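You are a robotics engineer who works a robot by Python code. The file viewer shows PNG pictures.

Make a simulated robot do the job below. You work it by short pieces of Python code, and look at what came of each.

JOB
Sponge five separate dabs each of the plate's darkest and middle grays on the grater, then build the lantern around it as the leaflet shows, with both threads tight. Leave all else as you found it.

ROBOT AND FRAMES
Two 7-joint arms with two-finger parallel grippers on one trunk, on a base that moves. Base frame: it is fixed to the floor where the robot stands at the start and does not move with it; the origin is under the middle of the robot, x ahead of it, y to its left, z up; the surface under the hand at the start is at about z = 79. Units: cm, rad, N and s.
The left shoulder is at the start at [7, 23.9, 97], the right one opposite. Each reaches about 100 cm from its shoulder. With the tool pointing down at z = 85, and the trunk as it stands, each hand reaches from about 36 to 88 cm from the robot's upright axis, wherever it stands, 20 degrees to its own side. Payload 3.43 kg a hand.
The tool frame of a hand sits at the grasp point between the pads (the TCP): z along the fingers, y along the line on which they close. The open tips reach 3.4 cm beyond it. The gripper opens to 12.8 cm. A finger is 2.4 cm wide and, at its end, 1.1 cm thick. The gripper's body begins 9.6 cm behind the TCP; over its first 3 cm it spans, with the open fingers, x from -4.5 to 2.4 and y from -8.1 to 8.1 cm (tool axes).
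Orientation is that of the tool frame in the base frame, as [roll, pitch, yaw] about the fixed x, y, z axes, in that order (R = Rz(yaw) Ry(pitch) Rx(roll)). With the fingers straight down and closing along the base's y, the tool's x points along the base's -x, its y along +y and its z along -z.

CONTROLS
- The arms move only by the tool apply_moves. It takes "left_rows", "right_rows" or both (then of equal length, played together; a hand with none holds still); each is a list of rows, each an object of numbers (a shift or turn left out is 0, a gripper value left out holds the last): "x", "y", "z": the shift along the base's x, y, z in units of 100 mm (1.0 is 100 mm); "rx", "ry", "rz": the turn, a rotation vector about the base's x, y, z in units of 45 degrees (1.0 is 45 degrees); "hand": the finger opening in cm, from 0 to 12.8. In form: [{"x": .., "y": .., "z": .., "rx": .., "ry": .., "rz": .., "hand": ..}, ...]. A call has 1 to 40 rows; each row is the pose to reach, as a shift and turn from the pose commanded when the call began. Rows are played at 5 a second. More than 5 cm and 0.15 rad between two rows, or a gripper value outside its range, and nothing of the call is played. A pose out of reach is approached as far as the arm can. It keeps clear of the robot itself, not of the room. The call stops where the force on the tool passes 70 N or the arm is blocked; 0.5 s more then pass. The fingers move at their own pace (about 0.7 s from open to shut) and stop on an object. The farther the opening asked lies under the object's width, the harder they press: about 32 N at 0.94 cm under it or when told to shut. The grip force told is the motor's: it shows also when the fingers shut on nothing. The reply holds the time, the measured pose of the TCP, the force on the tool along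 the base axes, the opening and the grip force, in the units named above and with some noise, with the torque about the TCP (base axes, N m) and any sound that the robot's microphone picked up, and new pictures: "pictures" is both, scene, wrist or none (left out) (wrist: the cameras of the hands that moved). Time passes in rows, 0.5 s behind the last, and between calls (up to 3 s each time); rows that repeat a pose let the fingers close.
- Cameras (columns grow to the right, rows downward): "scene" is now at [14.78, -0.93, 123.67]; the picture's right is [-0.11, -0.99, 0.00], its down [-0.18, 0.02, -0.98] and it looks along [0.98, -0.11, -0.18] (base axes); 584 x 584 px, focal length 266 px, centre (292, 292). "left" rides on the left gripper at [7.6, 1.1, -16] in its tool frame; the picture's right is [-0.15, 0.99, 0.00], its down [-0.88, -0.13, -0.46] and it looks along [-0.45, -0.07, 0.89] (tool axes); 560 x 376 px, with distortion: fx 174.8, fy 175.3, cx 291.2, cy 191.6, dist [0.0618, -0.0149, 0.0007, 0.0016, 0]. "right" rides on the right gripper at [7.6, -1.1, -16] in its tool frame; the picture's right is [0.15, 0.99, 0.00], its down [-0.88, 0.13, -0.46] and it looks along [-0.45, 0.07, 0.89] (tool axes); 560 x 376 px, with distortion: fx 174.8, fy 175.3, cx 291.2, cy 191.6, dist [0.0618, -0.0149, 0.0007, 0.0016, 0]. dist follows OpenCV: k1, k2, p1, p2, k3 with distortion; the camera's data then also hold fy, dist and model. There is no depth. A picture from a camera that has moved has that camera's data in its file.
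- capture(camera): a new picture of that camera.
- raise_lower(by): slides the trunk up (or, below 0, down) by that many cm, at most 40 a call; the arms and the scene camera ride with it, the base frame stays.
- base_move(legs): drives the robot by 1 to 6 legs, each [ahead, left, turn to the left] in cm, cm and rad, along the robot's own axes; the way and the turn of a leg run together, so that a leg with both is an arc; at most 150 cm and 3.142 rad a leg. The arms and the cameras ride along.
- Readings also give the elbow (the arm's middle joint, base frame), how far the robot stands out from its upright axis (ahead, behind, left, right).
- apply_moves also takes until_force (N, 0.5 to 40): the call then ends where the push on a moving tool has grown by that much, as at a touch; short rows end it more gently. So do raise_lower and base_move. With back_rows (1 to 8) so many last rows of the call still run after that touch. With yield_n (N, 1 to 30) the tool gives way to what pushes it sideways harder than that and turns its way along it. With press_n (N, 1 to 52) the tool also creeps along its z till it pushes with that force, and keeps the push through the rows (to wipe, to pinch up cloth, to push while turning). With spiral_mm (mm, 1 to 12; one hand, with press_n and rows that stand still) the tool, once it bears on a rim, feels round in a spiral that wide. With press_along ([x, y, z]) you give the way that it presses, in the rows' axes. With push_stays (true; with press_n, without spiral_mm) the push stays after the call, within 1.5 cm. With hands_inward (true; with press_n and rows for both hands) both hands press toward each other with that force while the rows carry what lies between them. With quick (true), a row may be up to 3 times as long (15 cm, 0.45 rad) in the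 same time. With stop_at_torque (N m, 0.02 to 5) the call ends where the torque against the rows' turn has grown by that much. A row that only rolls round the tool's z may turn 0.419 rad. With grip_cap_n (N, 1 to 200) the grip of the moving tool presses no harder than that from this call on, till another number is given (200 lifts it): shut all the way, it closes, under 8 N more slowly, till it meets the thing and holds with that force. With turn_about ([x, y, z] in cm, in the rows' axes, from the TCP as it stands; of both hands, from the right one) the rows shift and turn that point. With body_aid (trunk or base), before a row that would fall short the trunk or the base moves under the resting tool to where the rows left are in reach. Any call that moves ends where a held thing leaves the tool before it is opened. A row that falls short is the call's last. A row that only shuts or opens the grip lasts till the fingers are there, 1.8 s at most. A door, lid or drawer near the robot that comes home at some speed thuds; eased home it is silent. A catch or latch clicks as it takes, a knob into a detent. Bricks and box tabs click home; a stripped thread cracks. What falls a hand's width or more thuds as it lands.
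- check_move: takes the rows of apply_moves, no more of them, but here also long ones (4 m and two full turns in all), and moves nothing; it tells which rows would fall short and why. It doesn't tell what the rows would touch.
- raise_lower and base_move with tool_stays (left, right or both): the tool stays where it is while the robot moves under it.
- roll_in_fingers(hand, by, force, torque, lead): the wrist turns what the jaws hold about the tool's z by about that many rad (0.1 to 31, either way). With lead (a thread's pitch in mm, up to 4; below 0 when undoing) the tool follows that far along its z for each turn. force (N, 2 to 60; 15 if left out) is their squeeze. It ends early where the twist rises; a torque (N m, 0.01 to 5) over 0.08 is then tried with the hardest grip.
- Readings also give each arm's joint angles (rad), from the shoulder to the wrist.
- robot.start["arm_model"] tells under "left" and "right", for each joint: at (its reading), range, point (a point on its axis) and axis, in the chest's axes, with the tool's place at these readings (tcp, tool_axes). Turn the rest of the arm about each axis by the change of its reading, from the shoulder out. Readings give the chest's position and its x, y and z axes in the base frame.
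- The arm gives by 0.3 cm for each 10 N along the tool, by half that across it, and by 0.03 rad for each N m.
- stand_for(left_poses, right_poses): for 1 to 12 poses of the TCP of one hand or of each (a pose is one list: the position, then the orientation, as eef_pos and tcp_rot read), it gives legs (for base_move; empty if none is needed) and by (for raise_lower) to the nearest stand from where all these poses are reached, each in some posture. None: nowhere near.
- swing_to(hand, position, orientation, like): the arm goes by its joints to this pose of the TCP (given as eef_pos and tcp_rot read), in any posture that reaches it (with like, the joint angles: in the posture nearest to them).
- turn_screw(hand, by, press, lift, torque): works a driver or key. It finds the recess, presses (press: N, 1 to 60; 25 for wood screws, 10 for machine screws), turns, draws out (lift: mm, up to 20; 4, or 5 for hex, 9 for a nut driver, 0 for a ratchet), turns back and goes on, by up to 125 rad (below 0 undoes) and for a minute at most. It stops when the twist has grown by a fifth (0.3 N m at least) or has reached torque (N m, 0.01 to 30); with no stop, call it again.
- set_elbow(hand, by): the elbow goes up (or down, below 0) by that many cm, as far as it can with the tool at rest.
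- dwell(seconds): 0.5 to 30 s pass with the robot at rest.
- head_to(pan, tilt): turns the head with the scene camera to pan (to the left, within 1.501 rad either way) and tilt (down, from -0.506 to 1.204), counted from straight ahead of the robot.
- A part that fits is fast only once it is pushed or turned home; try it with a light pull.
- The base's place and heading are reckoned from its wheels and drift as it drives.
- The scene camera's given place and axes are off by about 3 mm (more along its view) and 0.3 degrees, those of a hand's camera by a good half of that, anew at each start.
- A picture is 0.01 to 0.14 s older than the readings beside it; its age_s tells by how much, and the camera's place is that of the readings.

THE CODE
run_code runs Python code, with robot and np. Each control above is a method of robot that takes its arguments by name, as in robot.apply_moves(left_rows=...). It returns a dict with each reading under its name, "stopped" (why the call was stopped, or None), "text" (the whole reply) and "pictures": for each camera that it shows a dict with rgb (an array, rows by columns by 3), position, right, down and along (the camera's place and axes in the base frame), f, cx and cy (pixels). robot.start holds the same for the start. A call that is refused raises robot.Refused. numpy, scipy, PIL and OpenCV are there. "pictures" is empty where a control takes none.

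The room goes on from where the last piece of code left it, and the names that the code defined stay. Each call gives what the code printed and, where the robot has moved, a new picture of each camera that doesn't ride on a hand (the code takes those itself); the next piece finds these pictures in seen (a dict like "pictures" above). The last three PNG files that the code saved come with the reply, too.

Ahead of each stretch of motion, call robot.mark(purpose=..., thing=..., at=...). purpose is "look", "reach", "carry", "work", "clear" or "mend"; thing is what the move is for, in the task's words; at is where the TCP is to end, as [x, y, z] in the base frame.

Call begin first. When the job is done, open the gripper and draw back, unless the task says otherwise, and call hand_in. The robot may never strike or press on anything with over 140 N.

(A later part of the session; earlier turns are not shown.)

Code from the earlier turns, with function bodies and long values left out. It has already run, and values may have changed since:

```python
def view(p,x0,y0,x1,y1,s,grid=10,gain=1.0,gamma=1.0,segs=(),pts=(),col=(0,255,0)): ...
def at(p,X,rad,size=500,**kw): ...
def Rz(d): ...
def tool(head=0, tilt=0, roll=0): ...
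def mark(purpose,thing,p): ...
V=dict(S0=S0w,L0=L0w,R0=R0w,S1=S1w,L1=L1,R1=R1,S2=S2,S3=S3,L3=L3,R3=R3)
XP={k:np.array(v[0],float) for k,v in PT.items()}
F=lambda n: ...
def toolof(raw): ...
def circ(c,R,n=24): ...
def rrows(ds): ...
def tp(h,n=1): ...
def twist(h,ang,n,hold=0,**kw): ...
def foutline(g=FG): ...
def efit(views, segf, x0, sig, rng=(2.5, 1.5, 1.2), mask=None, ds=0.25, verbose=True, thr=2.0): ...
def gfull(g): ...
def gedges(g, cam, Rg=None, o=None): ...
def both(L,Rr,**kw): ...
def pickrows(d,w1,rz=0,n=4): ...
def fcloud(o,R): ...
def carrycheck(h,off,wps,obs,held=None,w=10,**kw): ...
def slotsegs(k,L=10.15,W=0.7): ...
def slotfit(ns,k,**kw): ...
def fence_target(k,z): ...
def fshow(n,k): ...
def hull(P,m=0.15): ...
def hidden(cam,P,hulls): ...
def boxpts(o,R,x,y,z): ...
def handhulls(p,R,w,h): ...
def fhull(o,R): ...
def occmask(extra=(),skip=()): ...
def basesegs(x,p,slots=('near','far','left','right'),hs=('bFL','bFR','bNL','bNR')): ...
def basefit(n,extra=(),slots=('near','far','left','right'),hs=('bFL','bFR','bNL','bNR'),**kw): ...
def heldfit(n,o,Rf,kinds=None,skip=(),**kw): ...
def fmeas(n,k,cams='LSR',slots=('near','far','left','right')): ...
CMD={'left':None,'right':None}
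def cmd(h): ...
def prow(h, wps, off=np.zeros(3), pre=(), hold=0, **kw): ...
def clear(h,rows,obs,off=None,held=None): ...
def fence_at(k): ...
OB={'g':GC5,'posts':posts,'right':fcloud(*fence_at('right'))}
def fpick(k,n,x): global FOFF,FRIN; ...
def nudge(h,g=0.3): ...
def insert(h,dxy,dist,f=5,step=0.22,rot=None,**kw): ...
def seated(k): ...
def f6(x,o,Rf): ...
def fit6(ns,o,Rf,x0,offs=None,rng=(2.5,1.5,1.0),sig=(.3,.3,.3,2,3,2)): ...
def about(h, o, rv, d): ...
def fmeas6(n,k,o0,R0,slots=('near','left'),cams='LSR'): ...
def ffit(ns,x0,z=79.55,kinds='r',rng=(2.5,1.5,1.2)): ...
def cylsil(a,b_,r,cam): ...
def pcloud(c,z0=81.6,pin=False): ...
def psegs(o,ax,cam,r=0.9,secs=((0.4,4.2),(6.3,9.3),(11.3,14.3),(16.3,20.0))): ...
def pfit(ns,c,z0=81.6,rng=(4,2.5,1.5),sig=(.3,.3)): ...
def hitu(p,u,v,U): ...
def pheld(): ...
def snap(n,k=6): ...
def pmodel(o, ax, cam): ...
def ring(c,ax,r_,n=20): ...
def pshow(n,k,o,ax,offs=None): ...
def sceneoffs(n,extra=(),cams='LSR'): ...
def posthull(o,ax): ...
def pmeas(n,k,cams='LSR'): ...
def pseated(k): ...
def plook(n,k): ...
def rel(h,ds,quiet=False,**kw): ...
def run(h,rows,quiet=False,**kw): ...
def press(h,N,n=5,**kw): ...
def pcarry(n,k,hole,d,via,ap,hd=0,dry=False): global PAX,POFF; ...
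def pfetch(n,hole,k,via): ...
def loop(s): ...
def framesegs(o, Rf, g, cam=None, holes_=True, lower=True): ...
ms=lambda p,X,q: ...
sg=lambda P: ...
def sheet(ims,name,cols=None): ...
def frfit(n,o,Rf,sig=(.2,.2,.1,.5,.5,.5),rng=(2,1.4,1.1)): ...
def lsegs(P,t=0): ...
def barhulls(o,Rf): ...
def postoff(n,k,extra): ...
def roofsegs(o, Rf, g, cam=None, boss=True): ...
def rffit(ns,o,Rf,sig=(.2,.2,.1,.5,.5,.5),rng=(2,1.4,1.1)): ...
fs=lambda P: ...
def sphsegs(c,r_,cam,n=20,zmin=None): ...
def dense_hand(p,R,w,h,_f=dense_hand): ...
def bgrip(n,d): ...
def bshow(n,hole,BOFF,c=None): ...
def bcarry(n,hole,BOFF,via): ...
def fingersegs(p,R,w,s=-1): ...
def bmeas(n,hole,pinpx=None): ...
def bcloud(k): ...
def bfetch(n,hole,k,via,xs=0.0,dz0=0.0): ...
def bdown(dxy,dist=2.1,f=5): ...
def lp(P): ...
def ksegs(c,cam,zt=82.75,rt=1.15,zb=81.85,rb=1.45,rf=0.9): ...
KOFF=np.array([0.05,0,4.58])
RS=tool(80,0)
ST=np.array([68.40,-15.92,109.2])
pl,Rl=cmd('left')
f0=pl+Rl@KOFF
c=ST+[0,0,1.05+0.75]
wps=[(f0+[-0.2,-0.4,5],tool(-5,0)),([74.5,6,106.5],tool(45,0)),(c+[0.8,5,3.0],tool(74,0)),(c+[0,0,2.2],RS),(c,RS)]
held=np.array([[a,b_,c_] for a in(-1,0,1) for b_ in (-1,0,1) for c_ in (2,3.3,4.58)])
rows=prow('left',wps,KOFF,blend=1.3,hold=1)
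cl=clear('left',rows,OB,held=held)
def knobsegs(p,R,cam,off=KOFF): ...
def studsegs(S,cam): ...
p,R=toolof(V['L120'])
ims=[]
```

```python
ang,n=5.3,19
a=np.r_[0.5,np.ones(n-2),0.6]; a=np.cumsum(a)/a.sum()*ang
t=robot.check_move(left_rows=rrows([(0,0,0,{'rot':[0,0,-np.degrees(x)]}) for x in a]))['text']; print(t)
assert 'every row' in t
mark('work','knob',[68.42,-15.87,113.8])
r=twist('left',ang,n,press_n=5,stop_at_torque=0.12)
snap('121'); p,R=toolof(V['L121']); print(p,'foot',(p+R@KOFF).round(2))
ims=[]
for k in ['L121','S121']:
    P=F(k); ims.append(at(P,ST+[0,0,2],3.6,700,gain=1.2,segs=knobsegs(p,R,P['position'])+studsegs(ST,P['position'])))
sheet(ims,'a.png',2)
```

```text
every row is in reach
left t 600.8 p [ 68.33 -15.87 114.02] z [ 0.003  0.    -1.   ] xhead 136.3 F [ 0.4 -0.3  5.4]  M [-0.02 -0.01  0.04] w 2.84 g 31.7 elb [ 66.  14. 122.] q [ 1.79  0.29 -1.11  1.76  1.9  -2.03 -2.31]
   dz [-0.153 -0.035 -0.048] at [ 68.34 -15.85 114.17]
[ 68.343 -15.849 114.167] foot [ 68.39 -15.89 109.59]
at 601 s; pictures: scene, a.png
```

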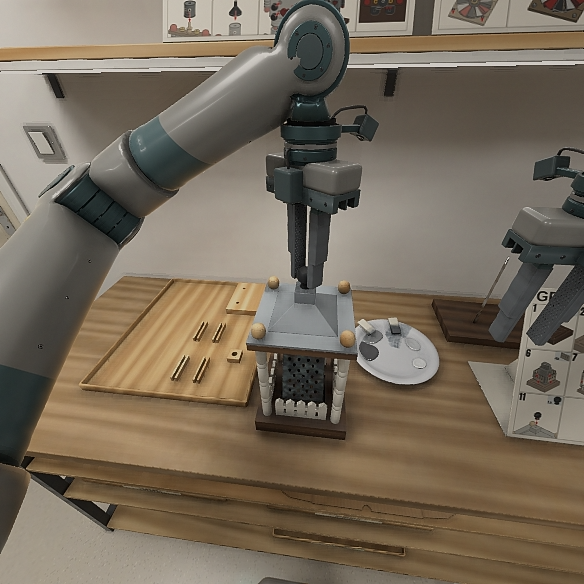

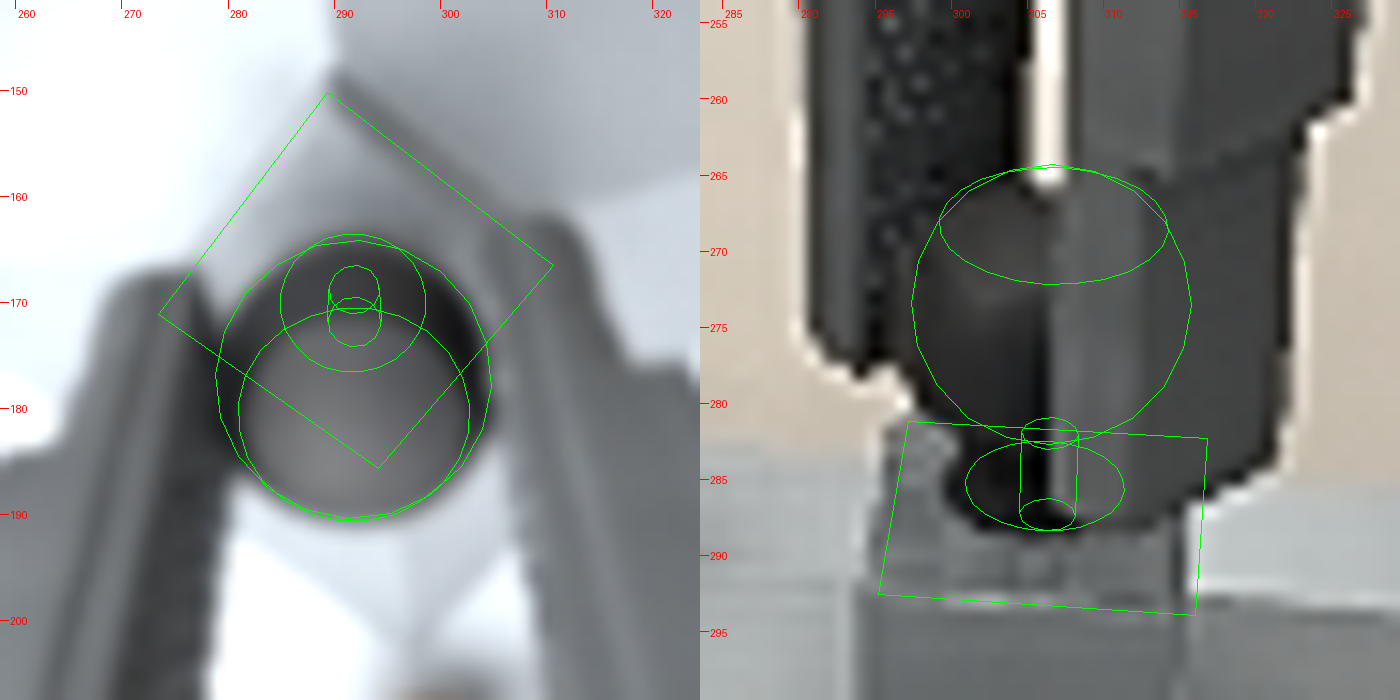

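```python
def kregrip(ang,n,dxy=(0,0),dz=0.15,wo=3.9):
    a=np.r_[0.5,np.ones(n-2),0.6]; a=np.cumsum(a)/a.sum()*ang
    b=(dxy[0],dxy[1],dz)
    ds=[(0,0,dz*.6,{'hand':wo}),(*b,{'hand':wo})]+[(*b,{'rot':[0,0,np.degrees(t)],'hand':wo}) for t in a]
    ds+=[(*b,{'rot':[0,0,np.degrees(ang)],'hand':0})]*3
    t=robot.check_move(left_rows=rrows(ds))['text']; assert 'every row' in t,t
    r=rel('left',ds); print(tp('left')[0].round(2)); return r
def kshow(n):
    snap(n); p,R=toolof(V['L'+n]); print(p.round(2),'foot',(p+R@KOFF).round(2)); ims=[]
    for k in ['L'+n,'S'+n]:
        P=F(k); ims.append(at(P,ST+[0,0,2],3.6,600,gain=1.2,segs=knobsegs(p,R,P['position'])+studsegs(ST,P['position'])))
    ims.append(view(F('S'+n),235,240,380,445,2.9,gain=1.2))
    sheet(ims,'a.png')
r=kregrip(5.2,15,(0.04,-0.08))
assert 2.7<r['left_width']<3.0
r=twist('left',5.2,18,press_n=5,stop_at_torque=0.12)
kshow('122')
```

```text
left t 606.2 p [ 68.42 -15.72 114.06] z [-0.002  0.004 -1.   ] xhead 74.1 F [-0.3 -0.5  0.3] Fm [ 0.14 -0.25  0.83] M [-0.01 -0.03  0.01] w 2.84 g 31.9 elb [ 52.  13. 144.] q [ 2.5   0.27 -2.09  1.76  2.44 -1.31  2.41]
[ 68.55 -15.88 114.17]
left t 610.5 p [ 68.45 -15.89 114.04] z [-0.001  0.002 -1.   ] xhead 136.5 F [-0.3 -0.6  5.1]  M [ 0.01 -0.02  0.01] w 2.84 g 31.8 elb [ 66.  14. 122.] q [ 1.79  0.29 -1.11  1.76  1.9  -2.03 -2.31]
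   dz [ 0.024 -0.053 -0.154] at [ 68.58 -15.93 114.02]
[ 68.58 -15.93 114.02] foot [ 68.61 -15.96 109.44]
at 611 s; pictures: scene, a.png
```

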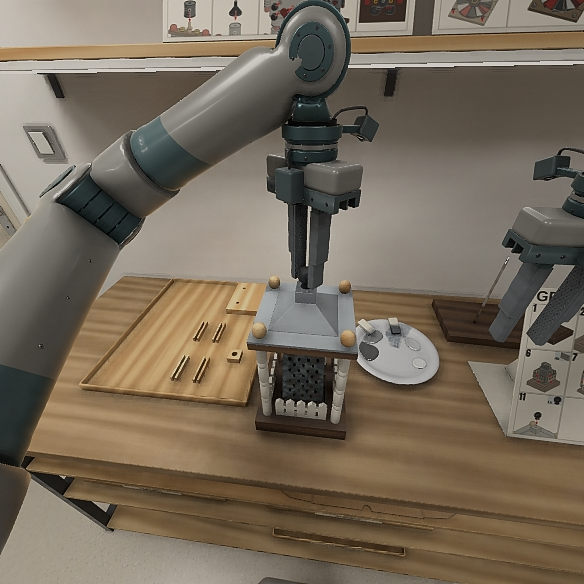

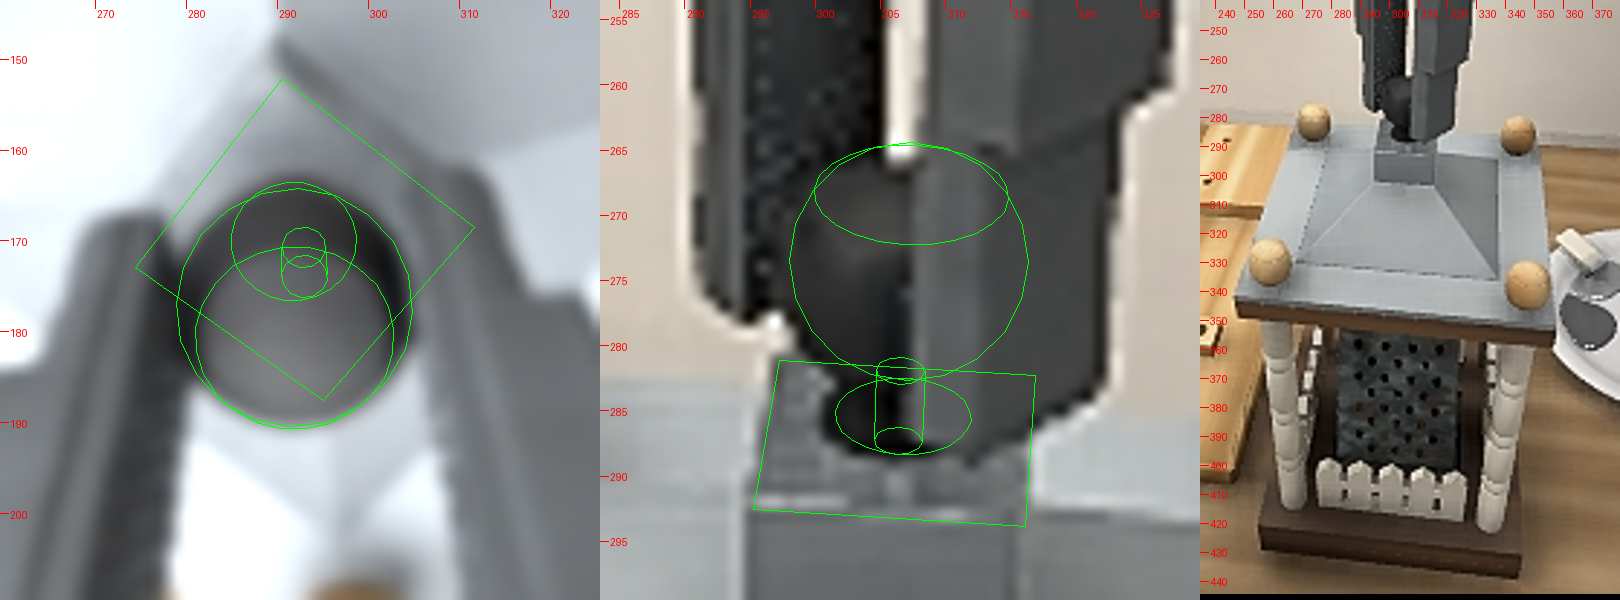

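```python
r=kregrip(5.2,15,(-0.12,0.0))
assert 2.7<r['left_width']<3.0
r=twist('left',5.2,24,press_n=5,stop_at_torque=0.11)
kshow('123')
```

```text
left t 615.9 p [ 68.4  -15.95 113.88] z [ 0.     0.003 -1.   ] xhead 74.3 F [-0.4 -0.6 -0.9] Fm [ 0.34 -0.17 -0.15] M [-0.02 -0.13 -0.03] w 2.84 g 32.0 elb [ 51.  13. 144.] q [ 2.5   0.27 -2.09  1.76  2.43 -1.31  2.42]
[ 68.39 -15.93 113.83]
left t 621.3 p [ 68.38 -15.92 113.83] z [-0.001  0.    -1.   ] xhead 136.3 F [ 0.4 -1.1  3.9]  M [-0.01 -0.04 -0.06] w 2.84 g 31.8 elb [ 66.  14. 122.] q [ 1.78  0.29 -1.11  1.76  1.9  -2.03 -2.3 ]
   dz [ 0.054 -0.013 -0.01 ] at [ 68.45 -15.95 113.82]
[ 68.45 -15.95 113.82] foot [ 68.48 -15.97 109.24]
at 621 s; pictures: scene, a.png
```

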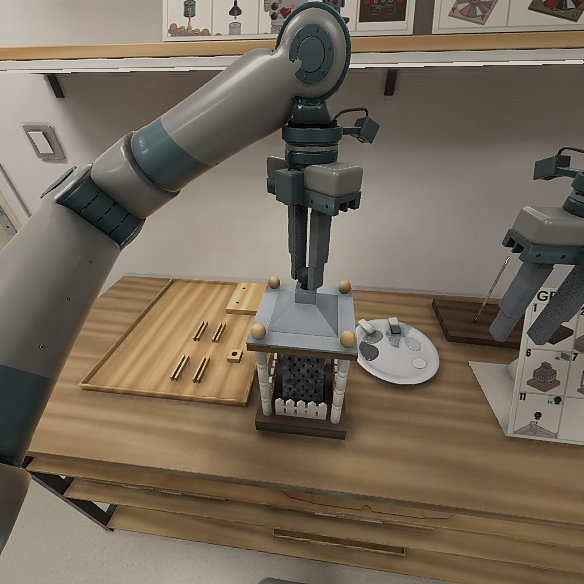

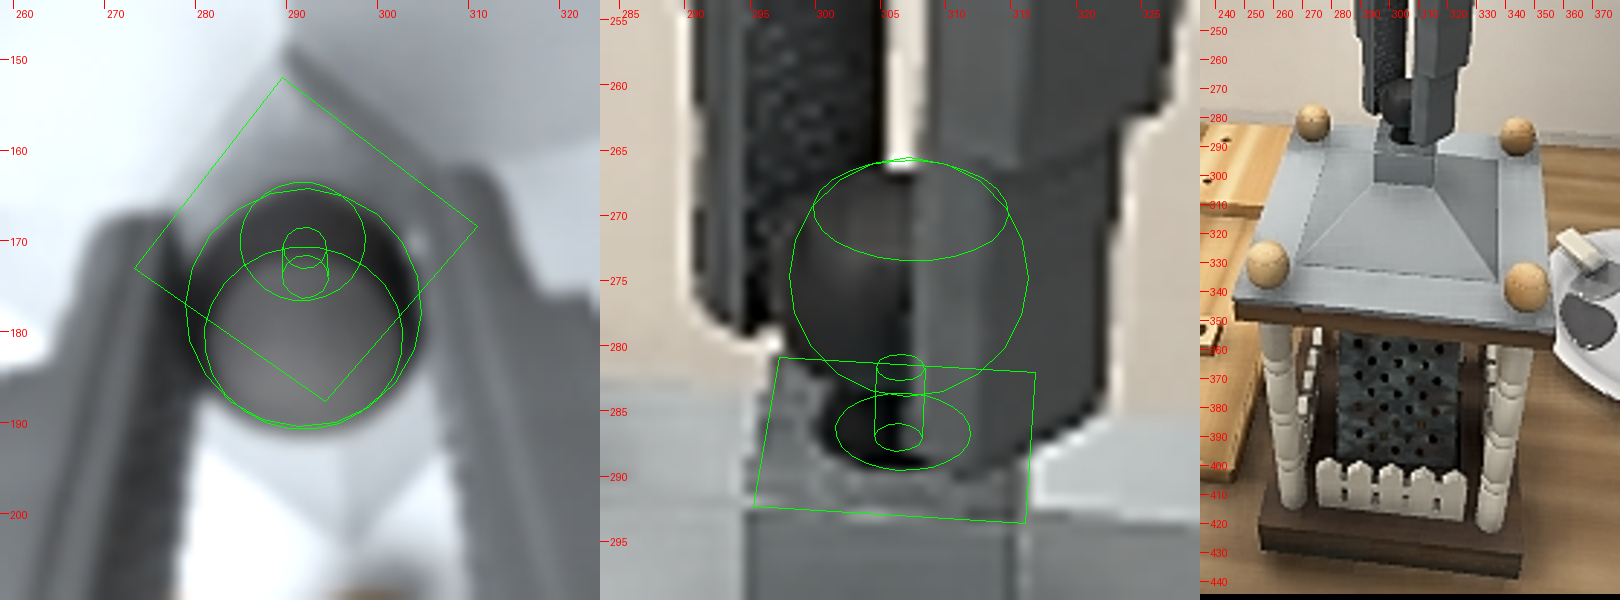

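```python
r=kregrip(5.2,15,(0.0,0.0),dz=0.2)
assert 2.7<r['left_width']<3.0
r=twist('left',5.2,26,press_n=5,stop_at_torque=0.11)
kshow('124')
```

```text
left t 625.9 p [ 68.4  -15.87 113.71] z [-0.001  0.003 -1.   ] xhead 74.2 F [ 0.8 -0.5 -0.6] Fm [-0.17  0.21  0.1 ] M [-0.04  0.04  0.02] w 2.84 g 31.3 elb [ 52.  13. 144.] q [ 2.49  0.27 -2.09  1.77  2.43 -1.31  2.42]
[ 68.33 -15.92 113.77]
left t 629.8 p [ 68.44 -15.85 113.68] z [ 0.    -0.001 -1.   ] xhead -99.5 F [-0.4  0.2  0.7]  M [ 0.01 -0.02 -0.02] w 2.84 g 31.9 elb [ 62.  17. 129.] q [ 1.99  0.36 -1.39  1.77  2.03 -1.79 -0.24]
  >> ['stopped in row 17 (left hand): the torque grew by the amount asked; the commanded pose is now the measured one']
   dz [ 0.036  0.122 -0.002] at [ 68.36 -15.8  113.76]
[ 68.36 -15.8  113.76] foot [ 68.38 -15.76 109.18]
at 630 s; pictures: scene, a.png
```

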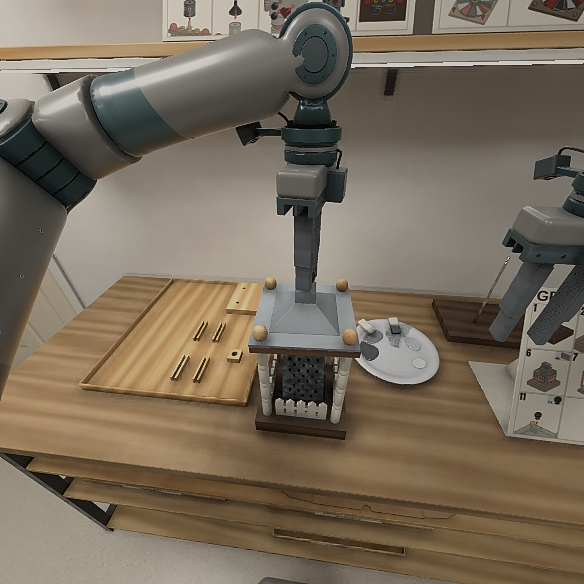

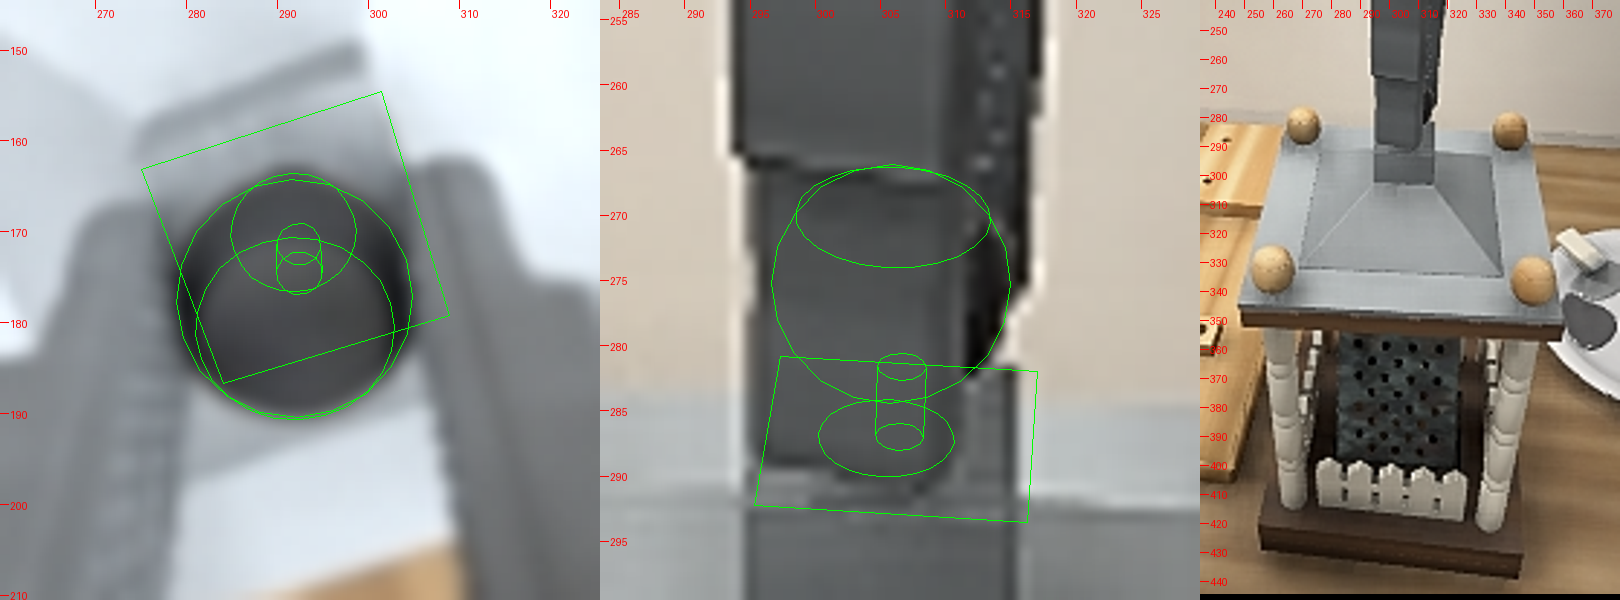

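```python
r=twist('left',0.18,5,hold=1,press_n=12)
print([l for l in r['text'].split('\n') if 'heard' in l.lower()])
print([k for k in r if 'torq' in k], r.get('left_torque'))
kshow('125')
sheet([view(F('S'+n),240,380,370,450,6,gain=1.4) for n in ('124','125')],'b.png')
```

```text
left t 631.1 p [ 68.4  -15.87 113.67] z [ 0.005 -0.005 -1.   ] xhead -109.1 F [ 1.   0.8 12.2]  M [0.02 0.07 0.18] w 2.84 g 32.1 elb [ 63.  16. 128.] q [ 1.96  0.36 -1.36  1.77  2.01 -1.81 -0.39]
   dz [-0.089 -0.147  0.091] at [ 68.28 -15.95 113.86]
[]
[] None
[ 68.28 -15.95 113.86] foot [ 68.32 -15.93 109.28]
at 631 s; pictures: scene, a.png, b.png
```

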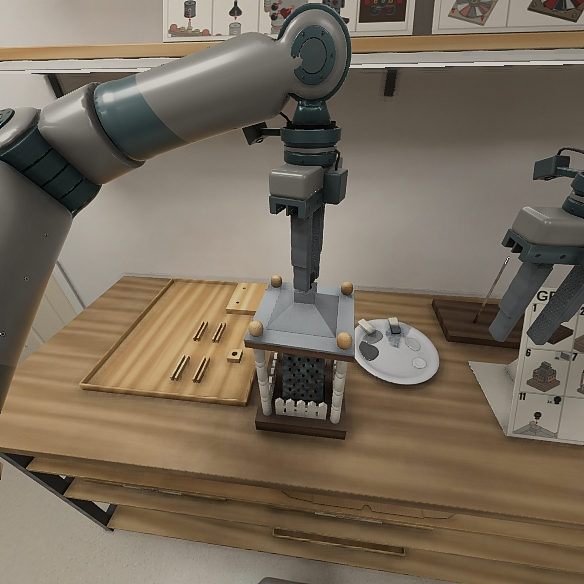

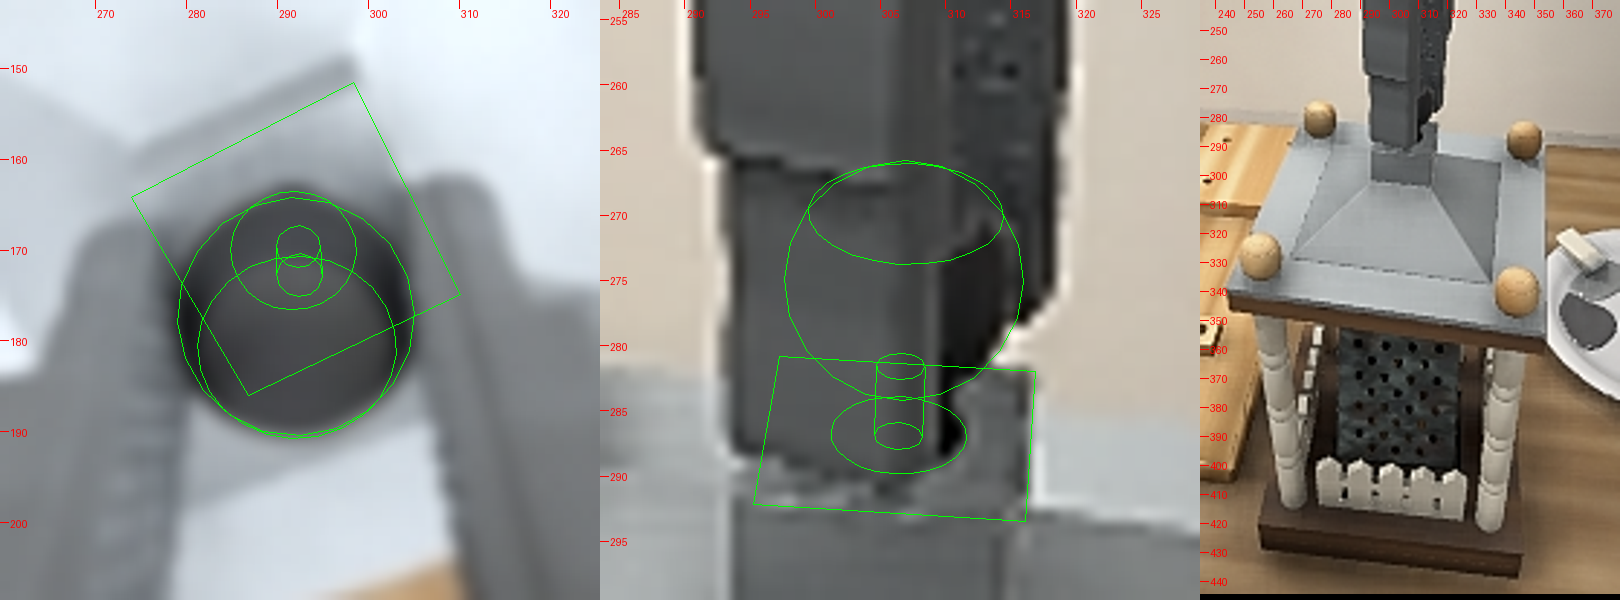

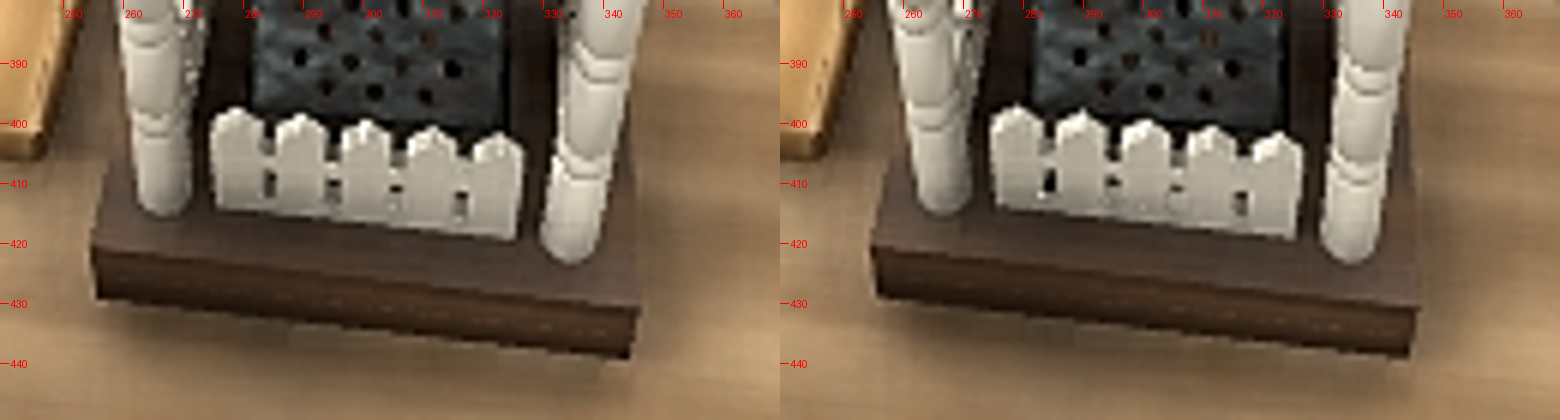

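```python
def beadsegs(x,q):
    S=[]
    for k in ('bFL','bFR','bNL','bNR'):
        d=np.r_[XP[k][:2]-np.array([68.395,-16.0]),0]; c=np.array([68.395+x[0],-16.0+x[1],105.58+x[3]])+Rz(x[2])@d
        S+=sphsegs(c,1.13,q['position'],14)
    return S
def roofyaw(n,y0,cams='S'):
    return efit([F(c+n) for c in cams],beadsegs,[0,0,y0,0],[.3,.3,3,.1],rng=(3,2,1.2),ds=0.15)
ims=[]
for n,y0 in (('117',0),('121',-1),('122',-1),('123',-1),('124',3),('125',-6)):
    x=roofyaw(n,y0); R=toolof(V['L'+n])[1]; print(n,'hand',np.degrees(np.arctan2(-R[1,0],-R[0,0])).round(1))
    P=F('S'+n); ims.append(view(P,240,265,370,365,4.8,gain=1.2,segs=beadsegs(x,P)))
sheet(ims,'a.png',3)
print(r['text'])
```

```text
fit [-0.183  0.045  0.534 -0.302] res 0.57 [137]
117 hand -10.2
fit [-0.148  0.151 -0.101 -0.306] res 0.58 [142]
121 hand 136.3
fit [-0.243 -0.017 -0.049 -0.23 ] res 0.47 [142]
122 hand 136.5
fit [-0.364  0.082 -0.561 -0.331] res 0.54 [149]
123 hand 136.3
fit [-0.242  0.19   3.303 -0.357] res 0.42 [140]
124 hand -99.5
fit [-0.447  0.124 -4.415 -0.262] res 0.35 [136]
125 hand -108.9
clock: 631.1
left_eef_pos: [70.21, -1.19, 113.67]
left_tcp_rot: [3.135, 0.003, 1.449]
left_wrist_force: [0.8, 1.0, 12.2]
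left_moment: [0.01, 0.07, 0.18]
left_width: 2.84
left_grip_force: 32.1
left_joint angles: [1.965, 0.356, -1.36, 1.773, 2.009, -1.813, -0.393]
left_elbow: [57.94, 29.2, 127.99]
right_eef_pos: [71.17, -31.88, 110.13]
right_tcp_rot: [-3.135, -0.003, 0.206]
right_wrist_force: [0.6, 0.3, -0.4]
right_moment: [0.01, -0.02, 0.0]
right_width: 3.95
right_grip_force: 0.0
right_joint angles: [2.327, 0.92, -1.848, 2.126, -1.021, 1.621, 1.162]
right_elbow: [61.23, -63.96, 130.14]
left joints allow a turn about the tool's z of: [2.618, -4.189]
trunk travel left (down, up): [-59.4, 34.6]
robot x, y, heading: [21.97, -15.2, 0.214]
stands out: [57.0, 29.9, 42.6, 63.9]
chest position: [22.24, -15.36, 111.38]
chest axes: [[0.9774, 0.2112, -0.003], [-0.2112, 0.9774, 0.0011], [0.0032, -0.0004, 1.0]]
head pan, tilt: [0.119, 0.621]
at 631 s; pictures: a.png
```

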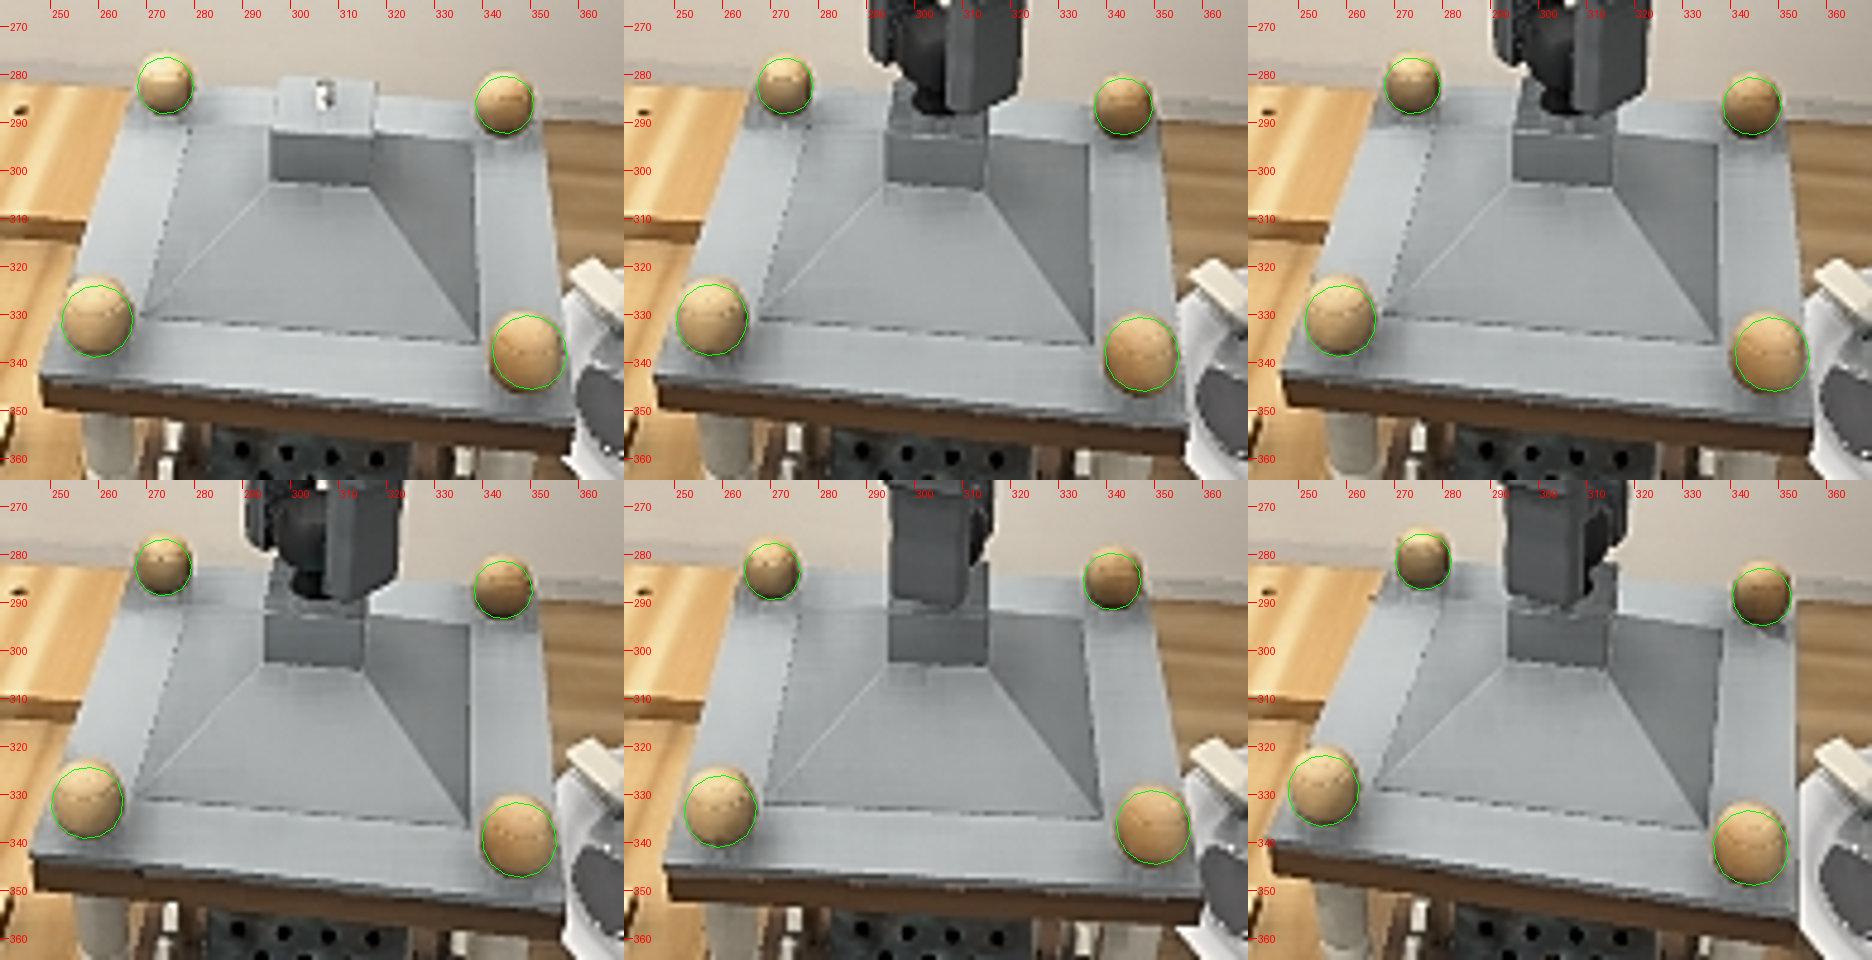

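```python
r=twist('left',0.09,4,hold=1,press_n=14)
print([l for l in r['text'].split('\n') if 'heard' in l.lower()])
snap('126'); x=roofyaw('126',-6); R=toolof(V['L126'])[1]; print('hand',np.degrees(np.arctan2(-R[1,0],-R[0,0])).round(1))
sheet([view(F('S'+n),235,255,380,450,6,gain=1.3) for n in ('125','126')],'b.png')
```

```text
left t 632.3 p [ 68.34 -15.78 113.66] z [ 0.003 -0.004 -1.   ] xhead -114.3 F [ 0.3 -0.5 12. ]  M [-0.01  0.    0.15] w 2.84 g 32.1 elb [ 63.  16. 127.] q [ 1.95  0.35 -1.34  1.77  2.   -1.83 -0.48]
   dz [ 0.165  0.018 -0.128] at [ 68.44 -15.93 113.73]
[]
fit [-0.321  0.211 -4.926 -0.108] res 0.45 [138]
hand -114.3
at 632 s; pictures: scene, b.png
```

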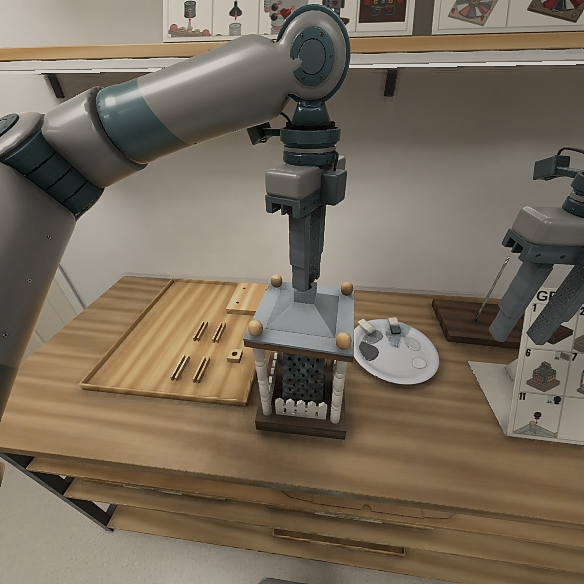

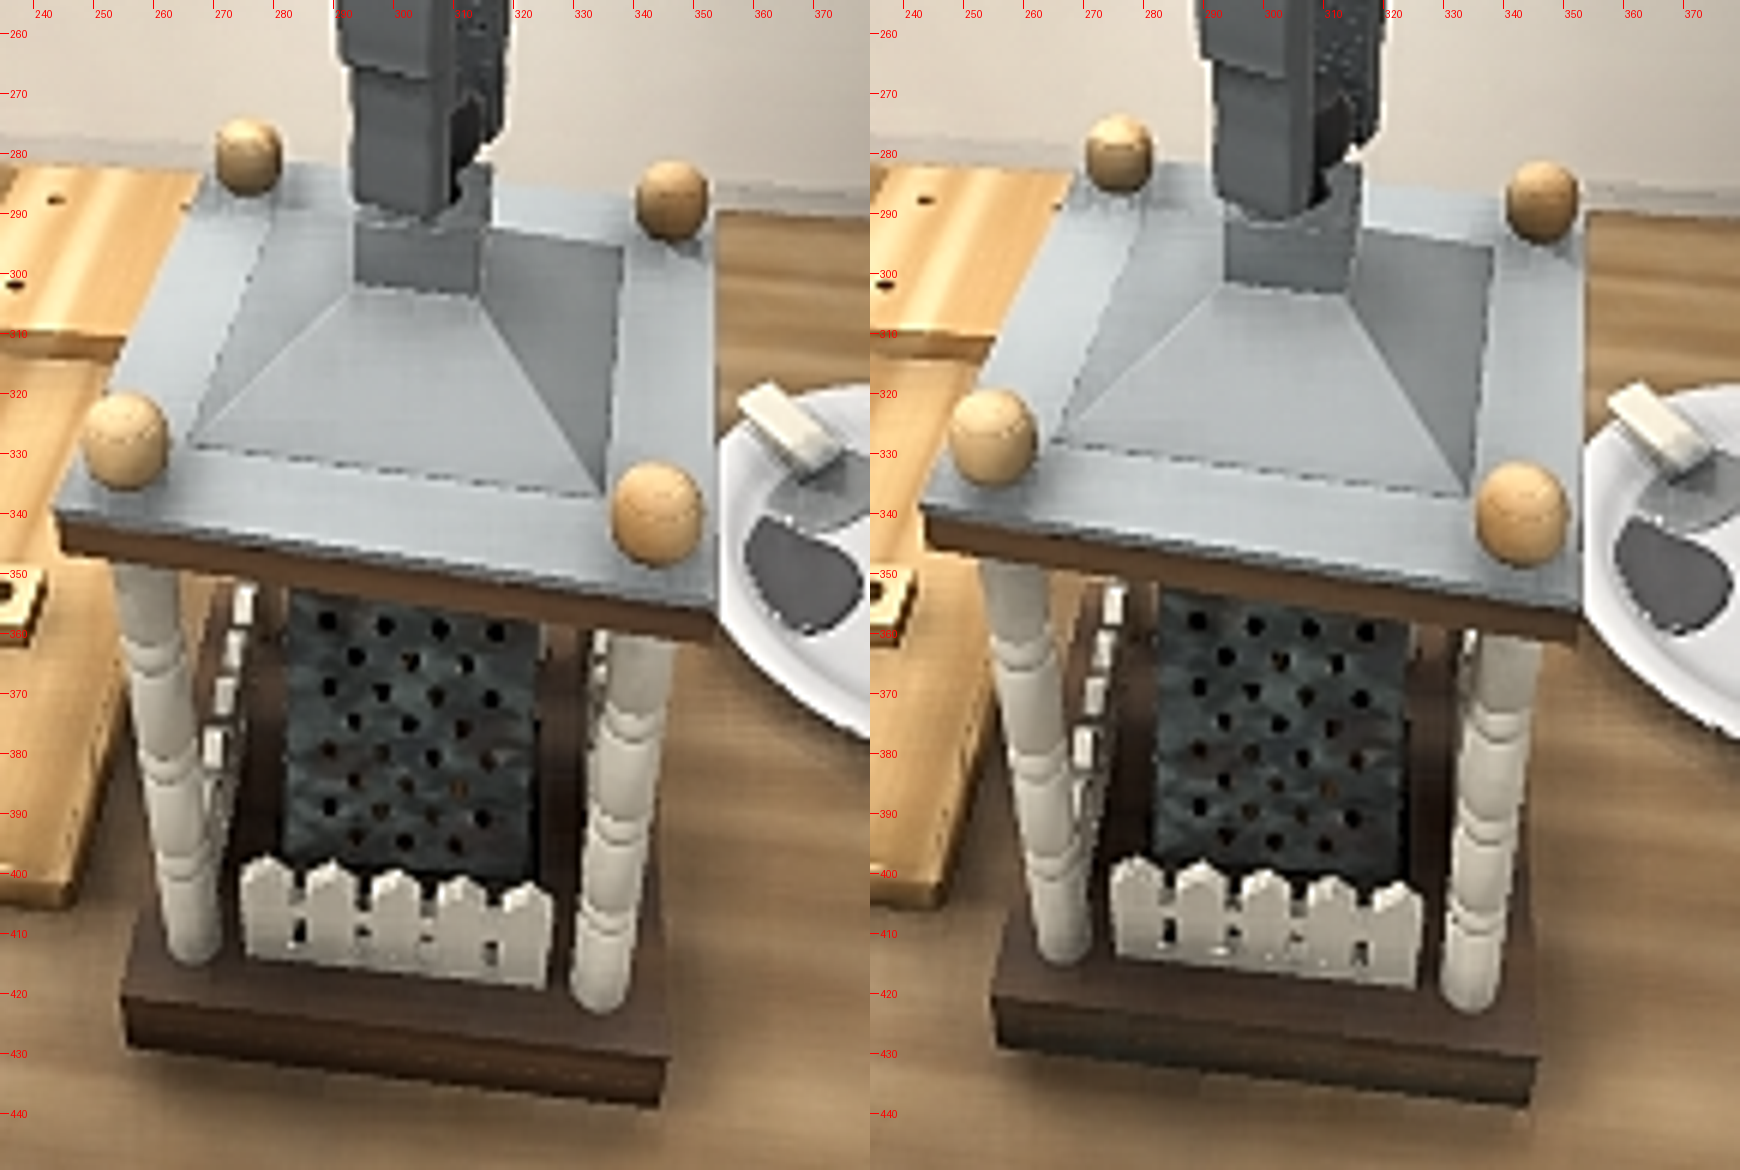

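```python
def kstep(n,ang,N=12,y0=-5):
    r=twist('left',ang,5,hold=1,press_n=N)
    print([l for l in r['text'].split('\n') if 'heard' in l.lower()])
    snap(n); x=roofyaw(n,y0); R=toolof(V['L'+n])[1]; print('hand',np.degrees(np.arctan2(-R[1,0],-R[0,0])).round(1),'Mz',r['left_moment'][2])
    sheet([view(F('S'+k),235,255,380,450,5,gain=1.3) for k in ('125',n)],'b.png'); return r
r=kstep('127',0.22)
```

```text
left t 634.0 p [ 68.36 -15.78 113.62] z [ 0.004 -0.004 -1.   ] xhead -126.9 F [ 0.3  0.6 10.1]  M [-0.01  0.01  0.22] w 2.79 g 32.2 elb [ 64.  16. 127.] q [ 1.92  0.35 -1.31  1.77  1.98 -1.86 -0.69]
  >> ['heard: pop, pop']
   dz [-0.073  0.105 -0.198] at [ 68.37 -15.83 113.53]
['heard: pop, pop']
fit [-0.312  0.189 -5.587 -0.29 ] res 0.50 [143]
hand -126.9 Mz 0.22
at 634 s; pictures: scene, b.png
```

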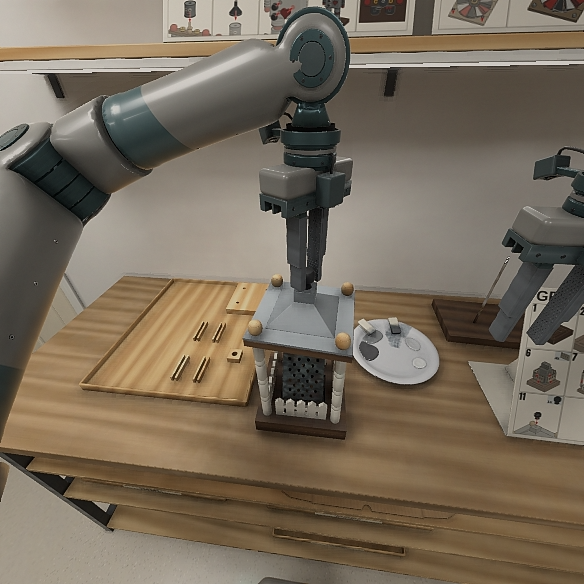

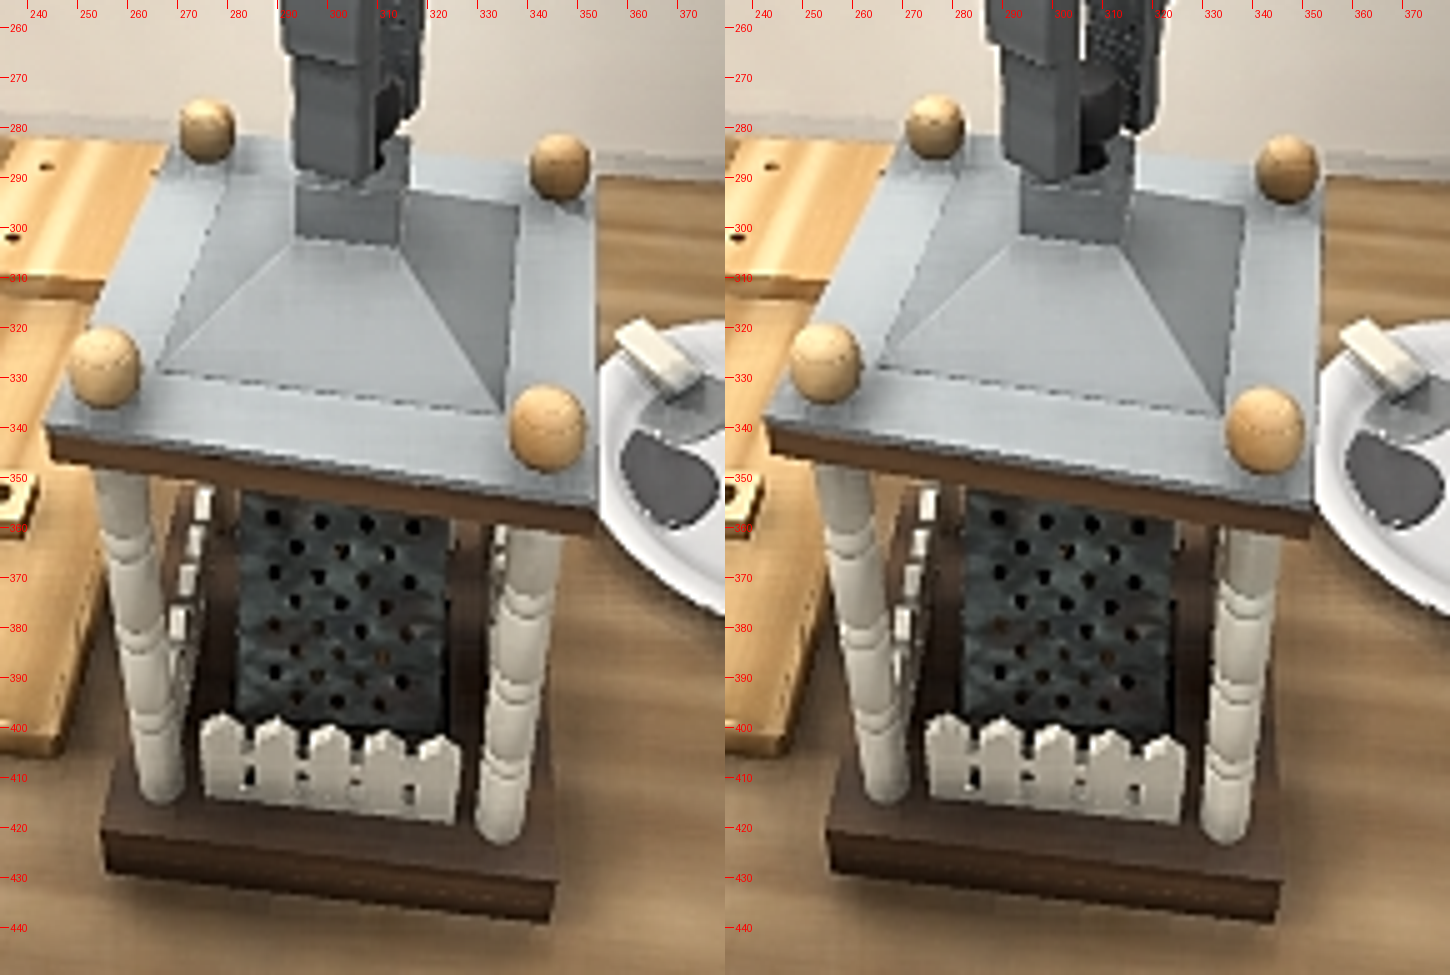

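```python
ims=[view(F('L'+n),262,145,322,205,7.5,gain=1.3,gamma=.8) for n in ('124','125','126','127')]
sheet(ims,'a.png')
ims=[]
for n,y in (('117',0.5),('126',-4.9),('127',-5.6)):
    P=F('S'+n)
    for k in ('bFL','bFR','bNL','bNR'):
        d=np.r_[XP[k][:2]-np.array([68.395,-16.0]),0]; c=np.array([68.15,-15.85,105.3])+Rz(y)@d
        ims.append(at(P,c,2.6,450,gain=1.2))
sheet(ims,'b.png',4)
sheet([view(F('L127'),170,40,420,260,3.7,grid=20),view(F('R127'),0,0,560,376,1.7,grid=40)],'c.png')
```

```text
at 634 s; pictures: a.png, b.png, c.png
```

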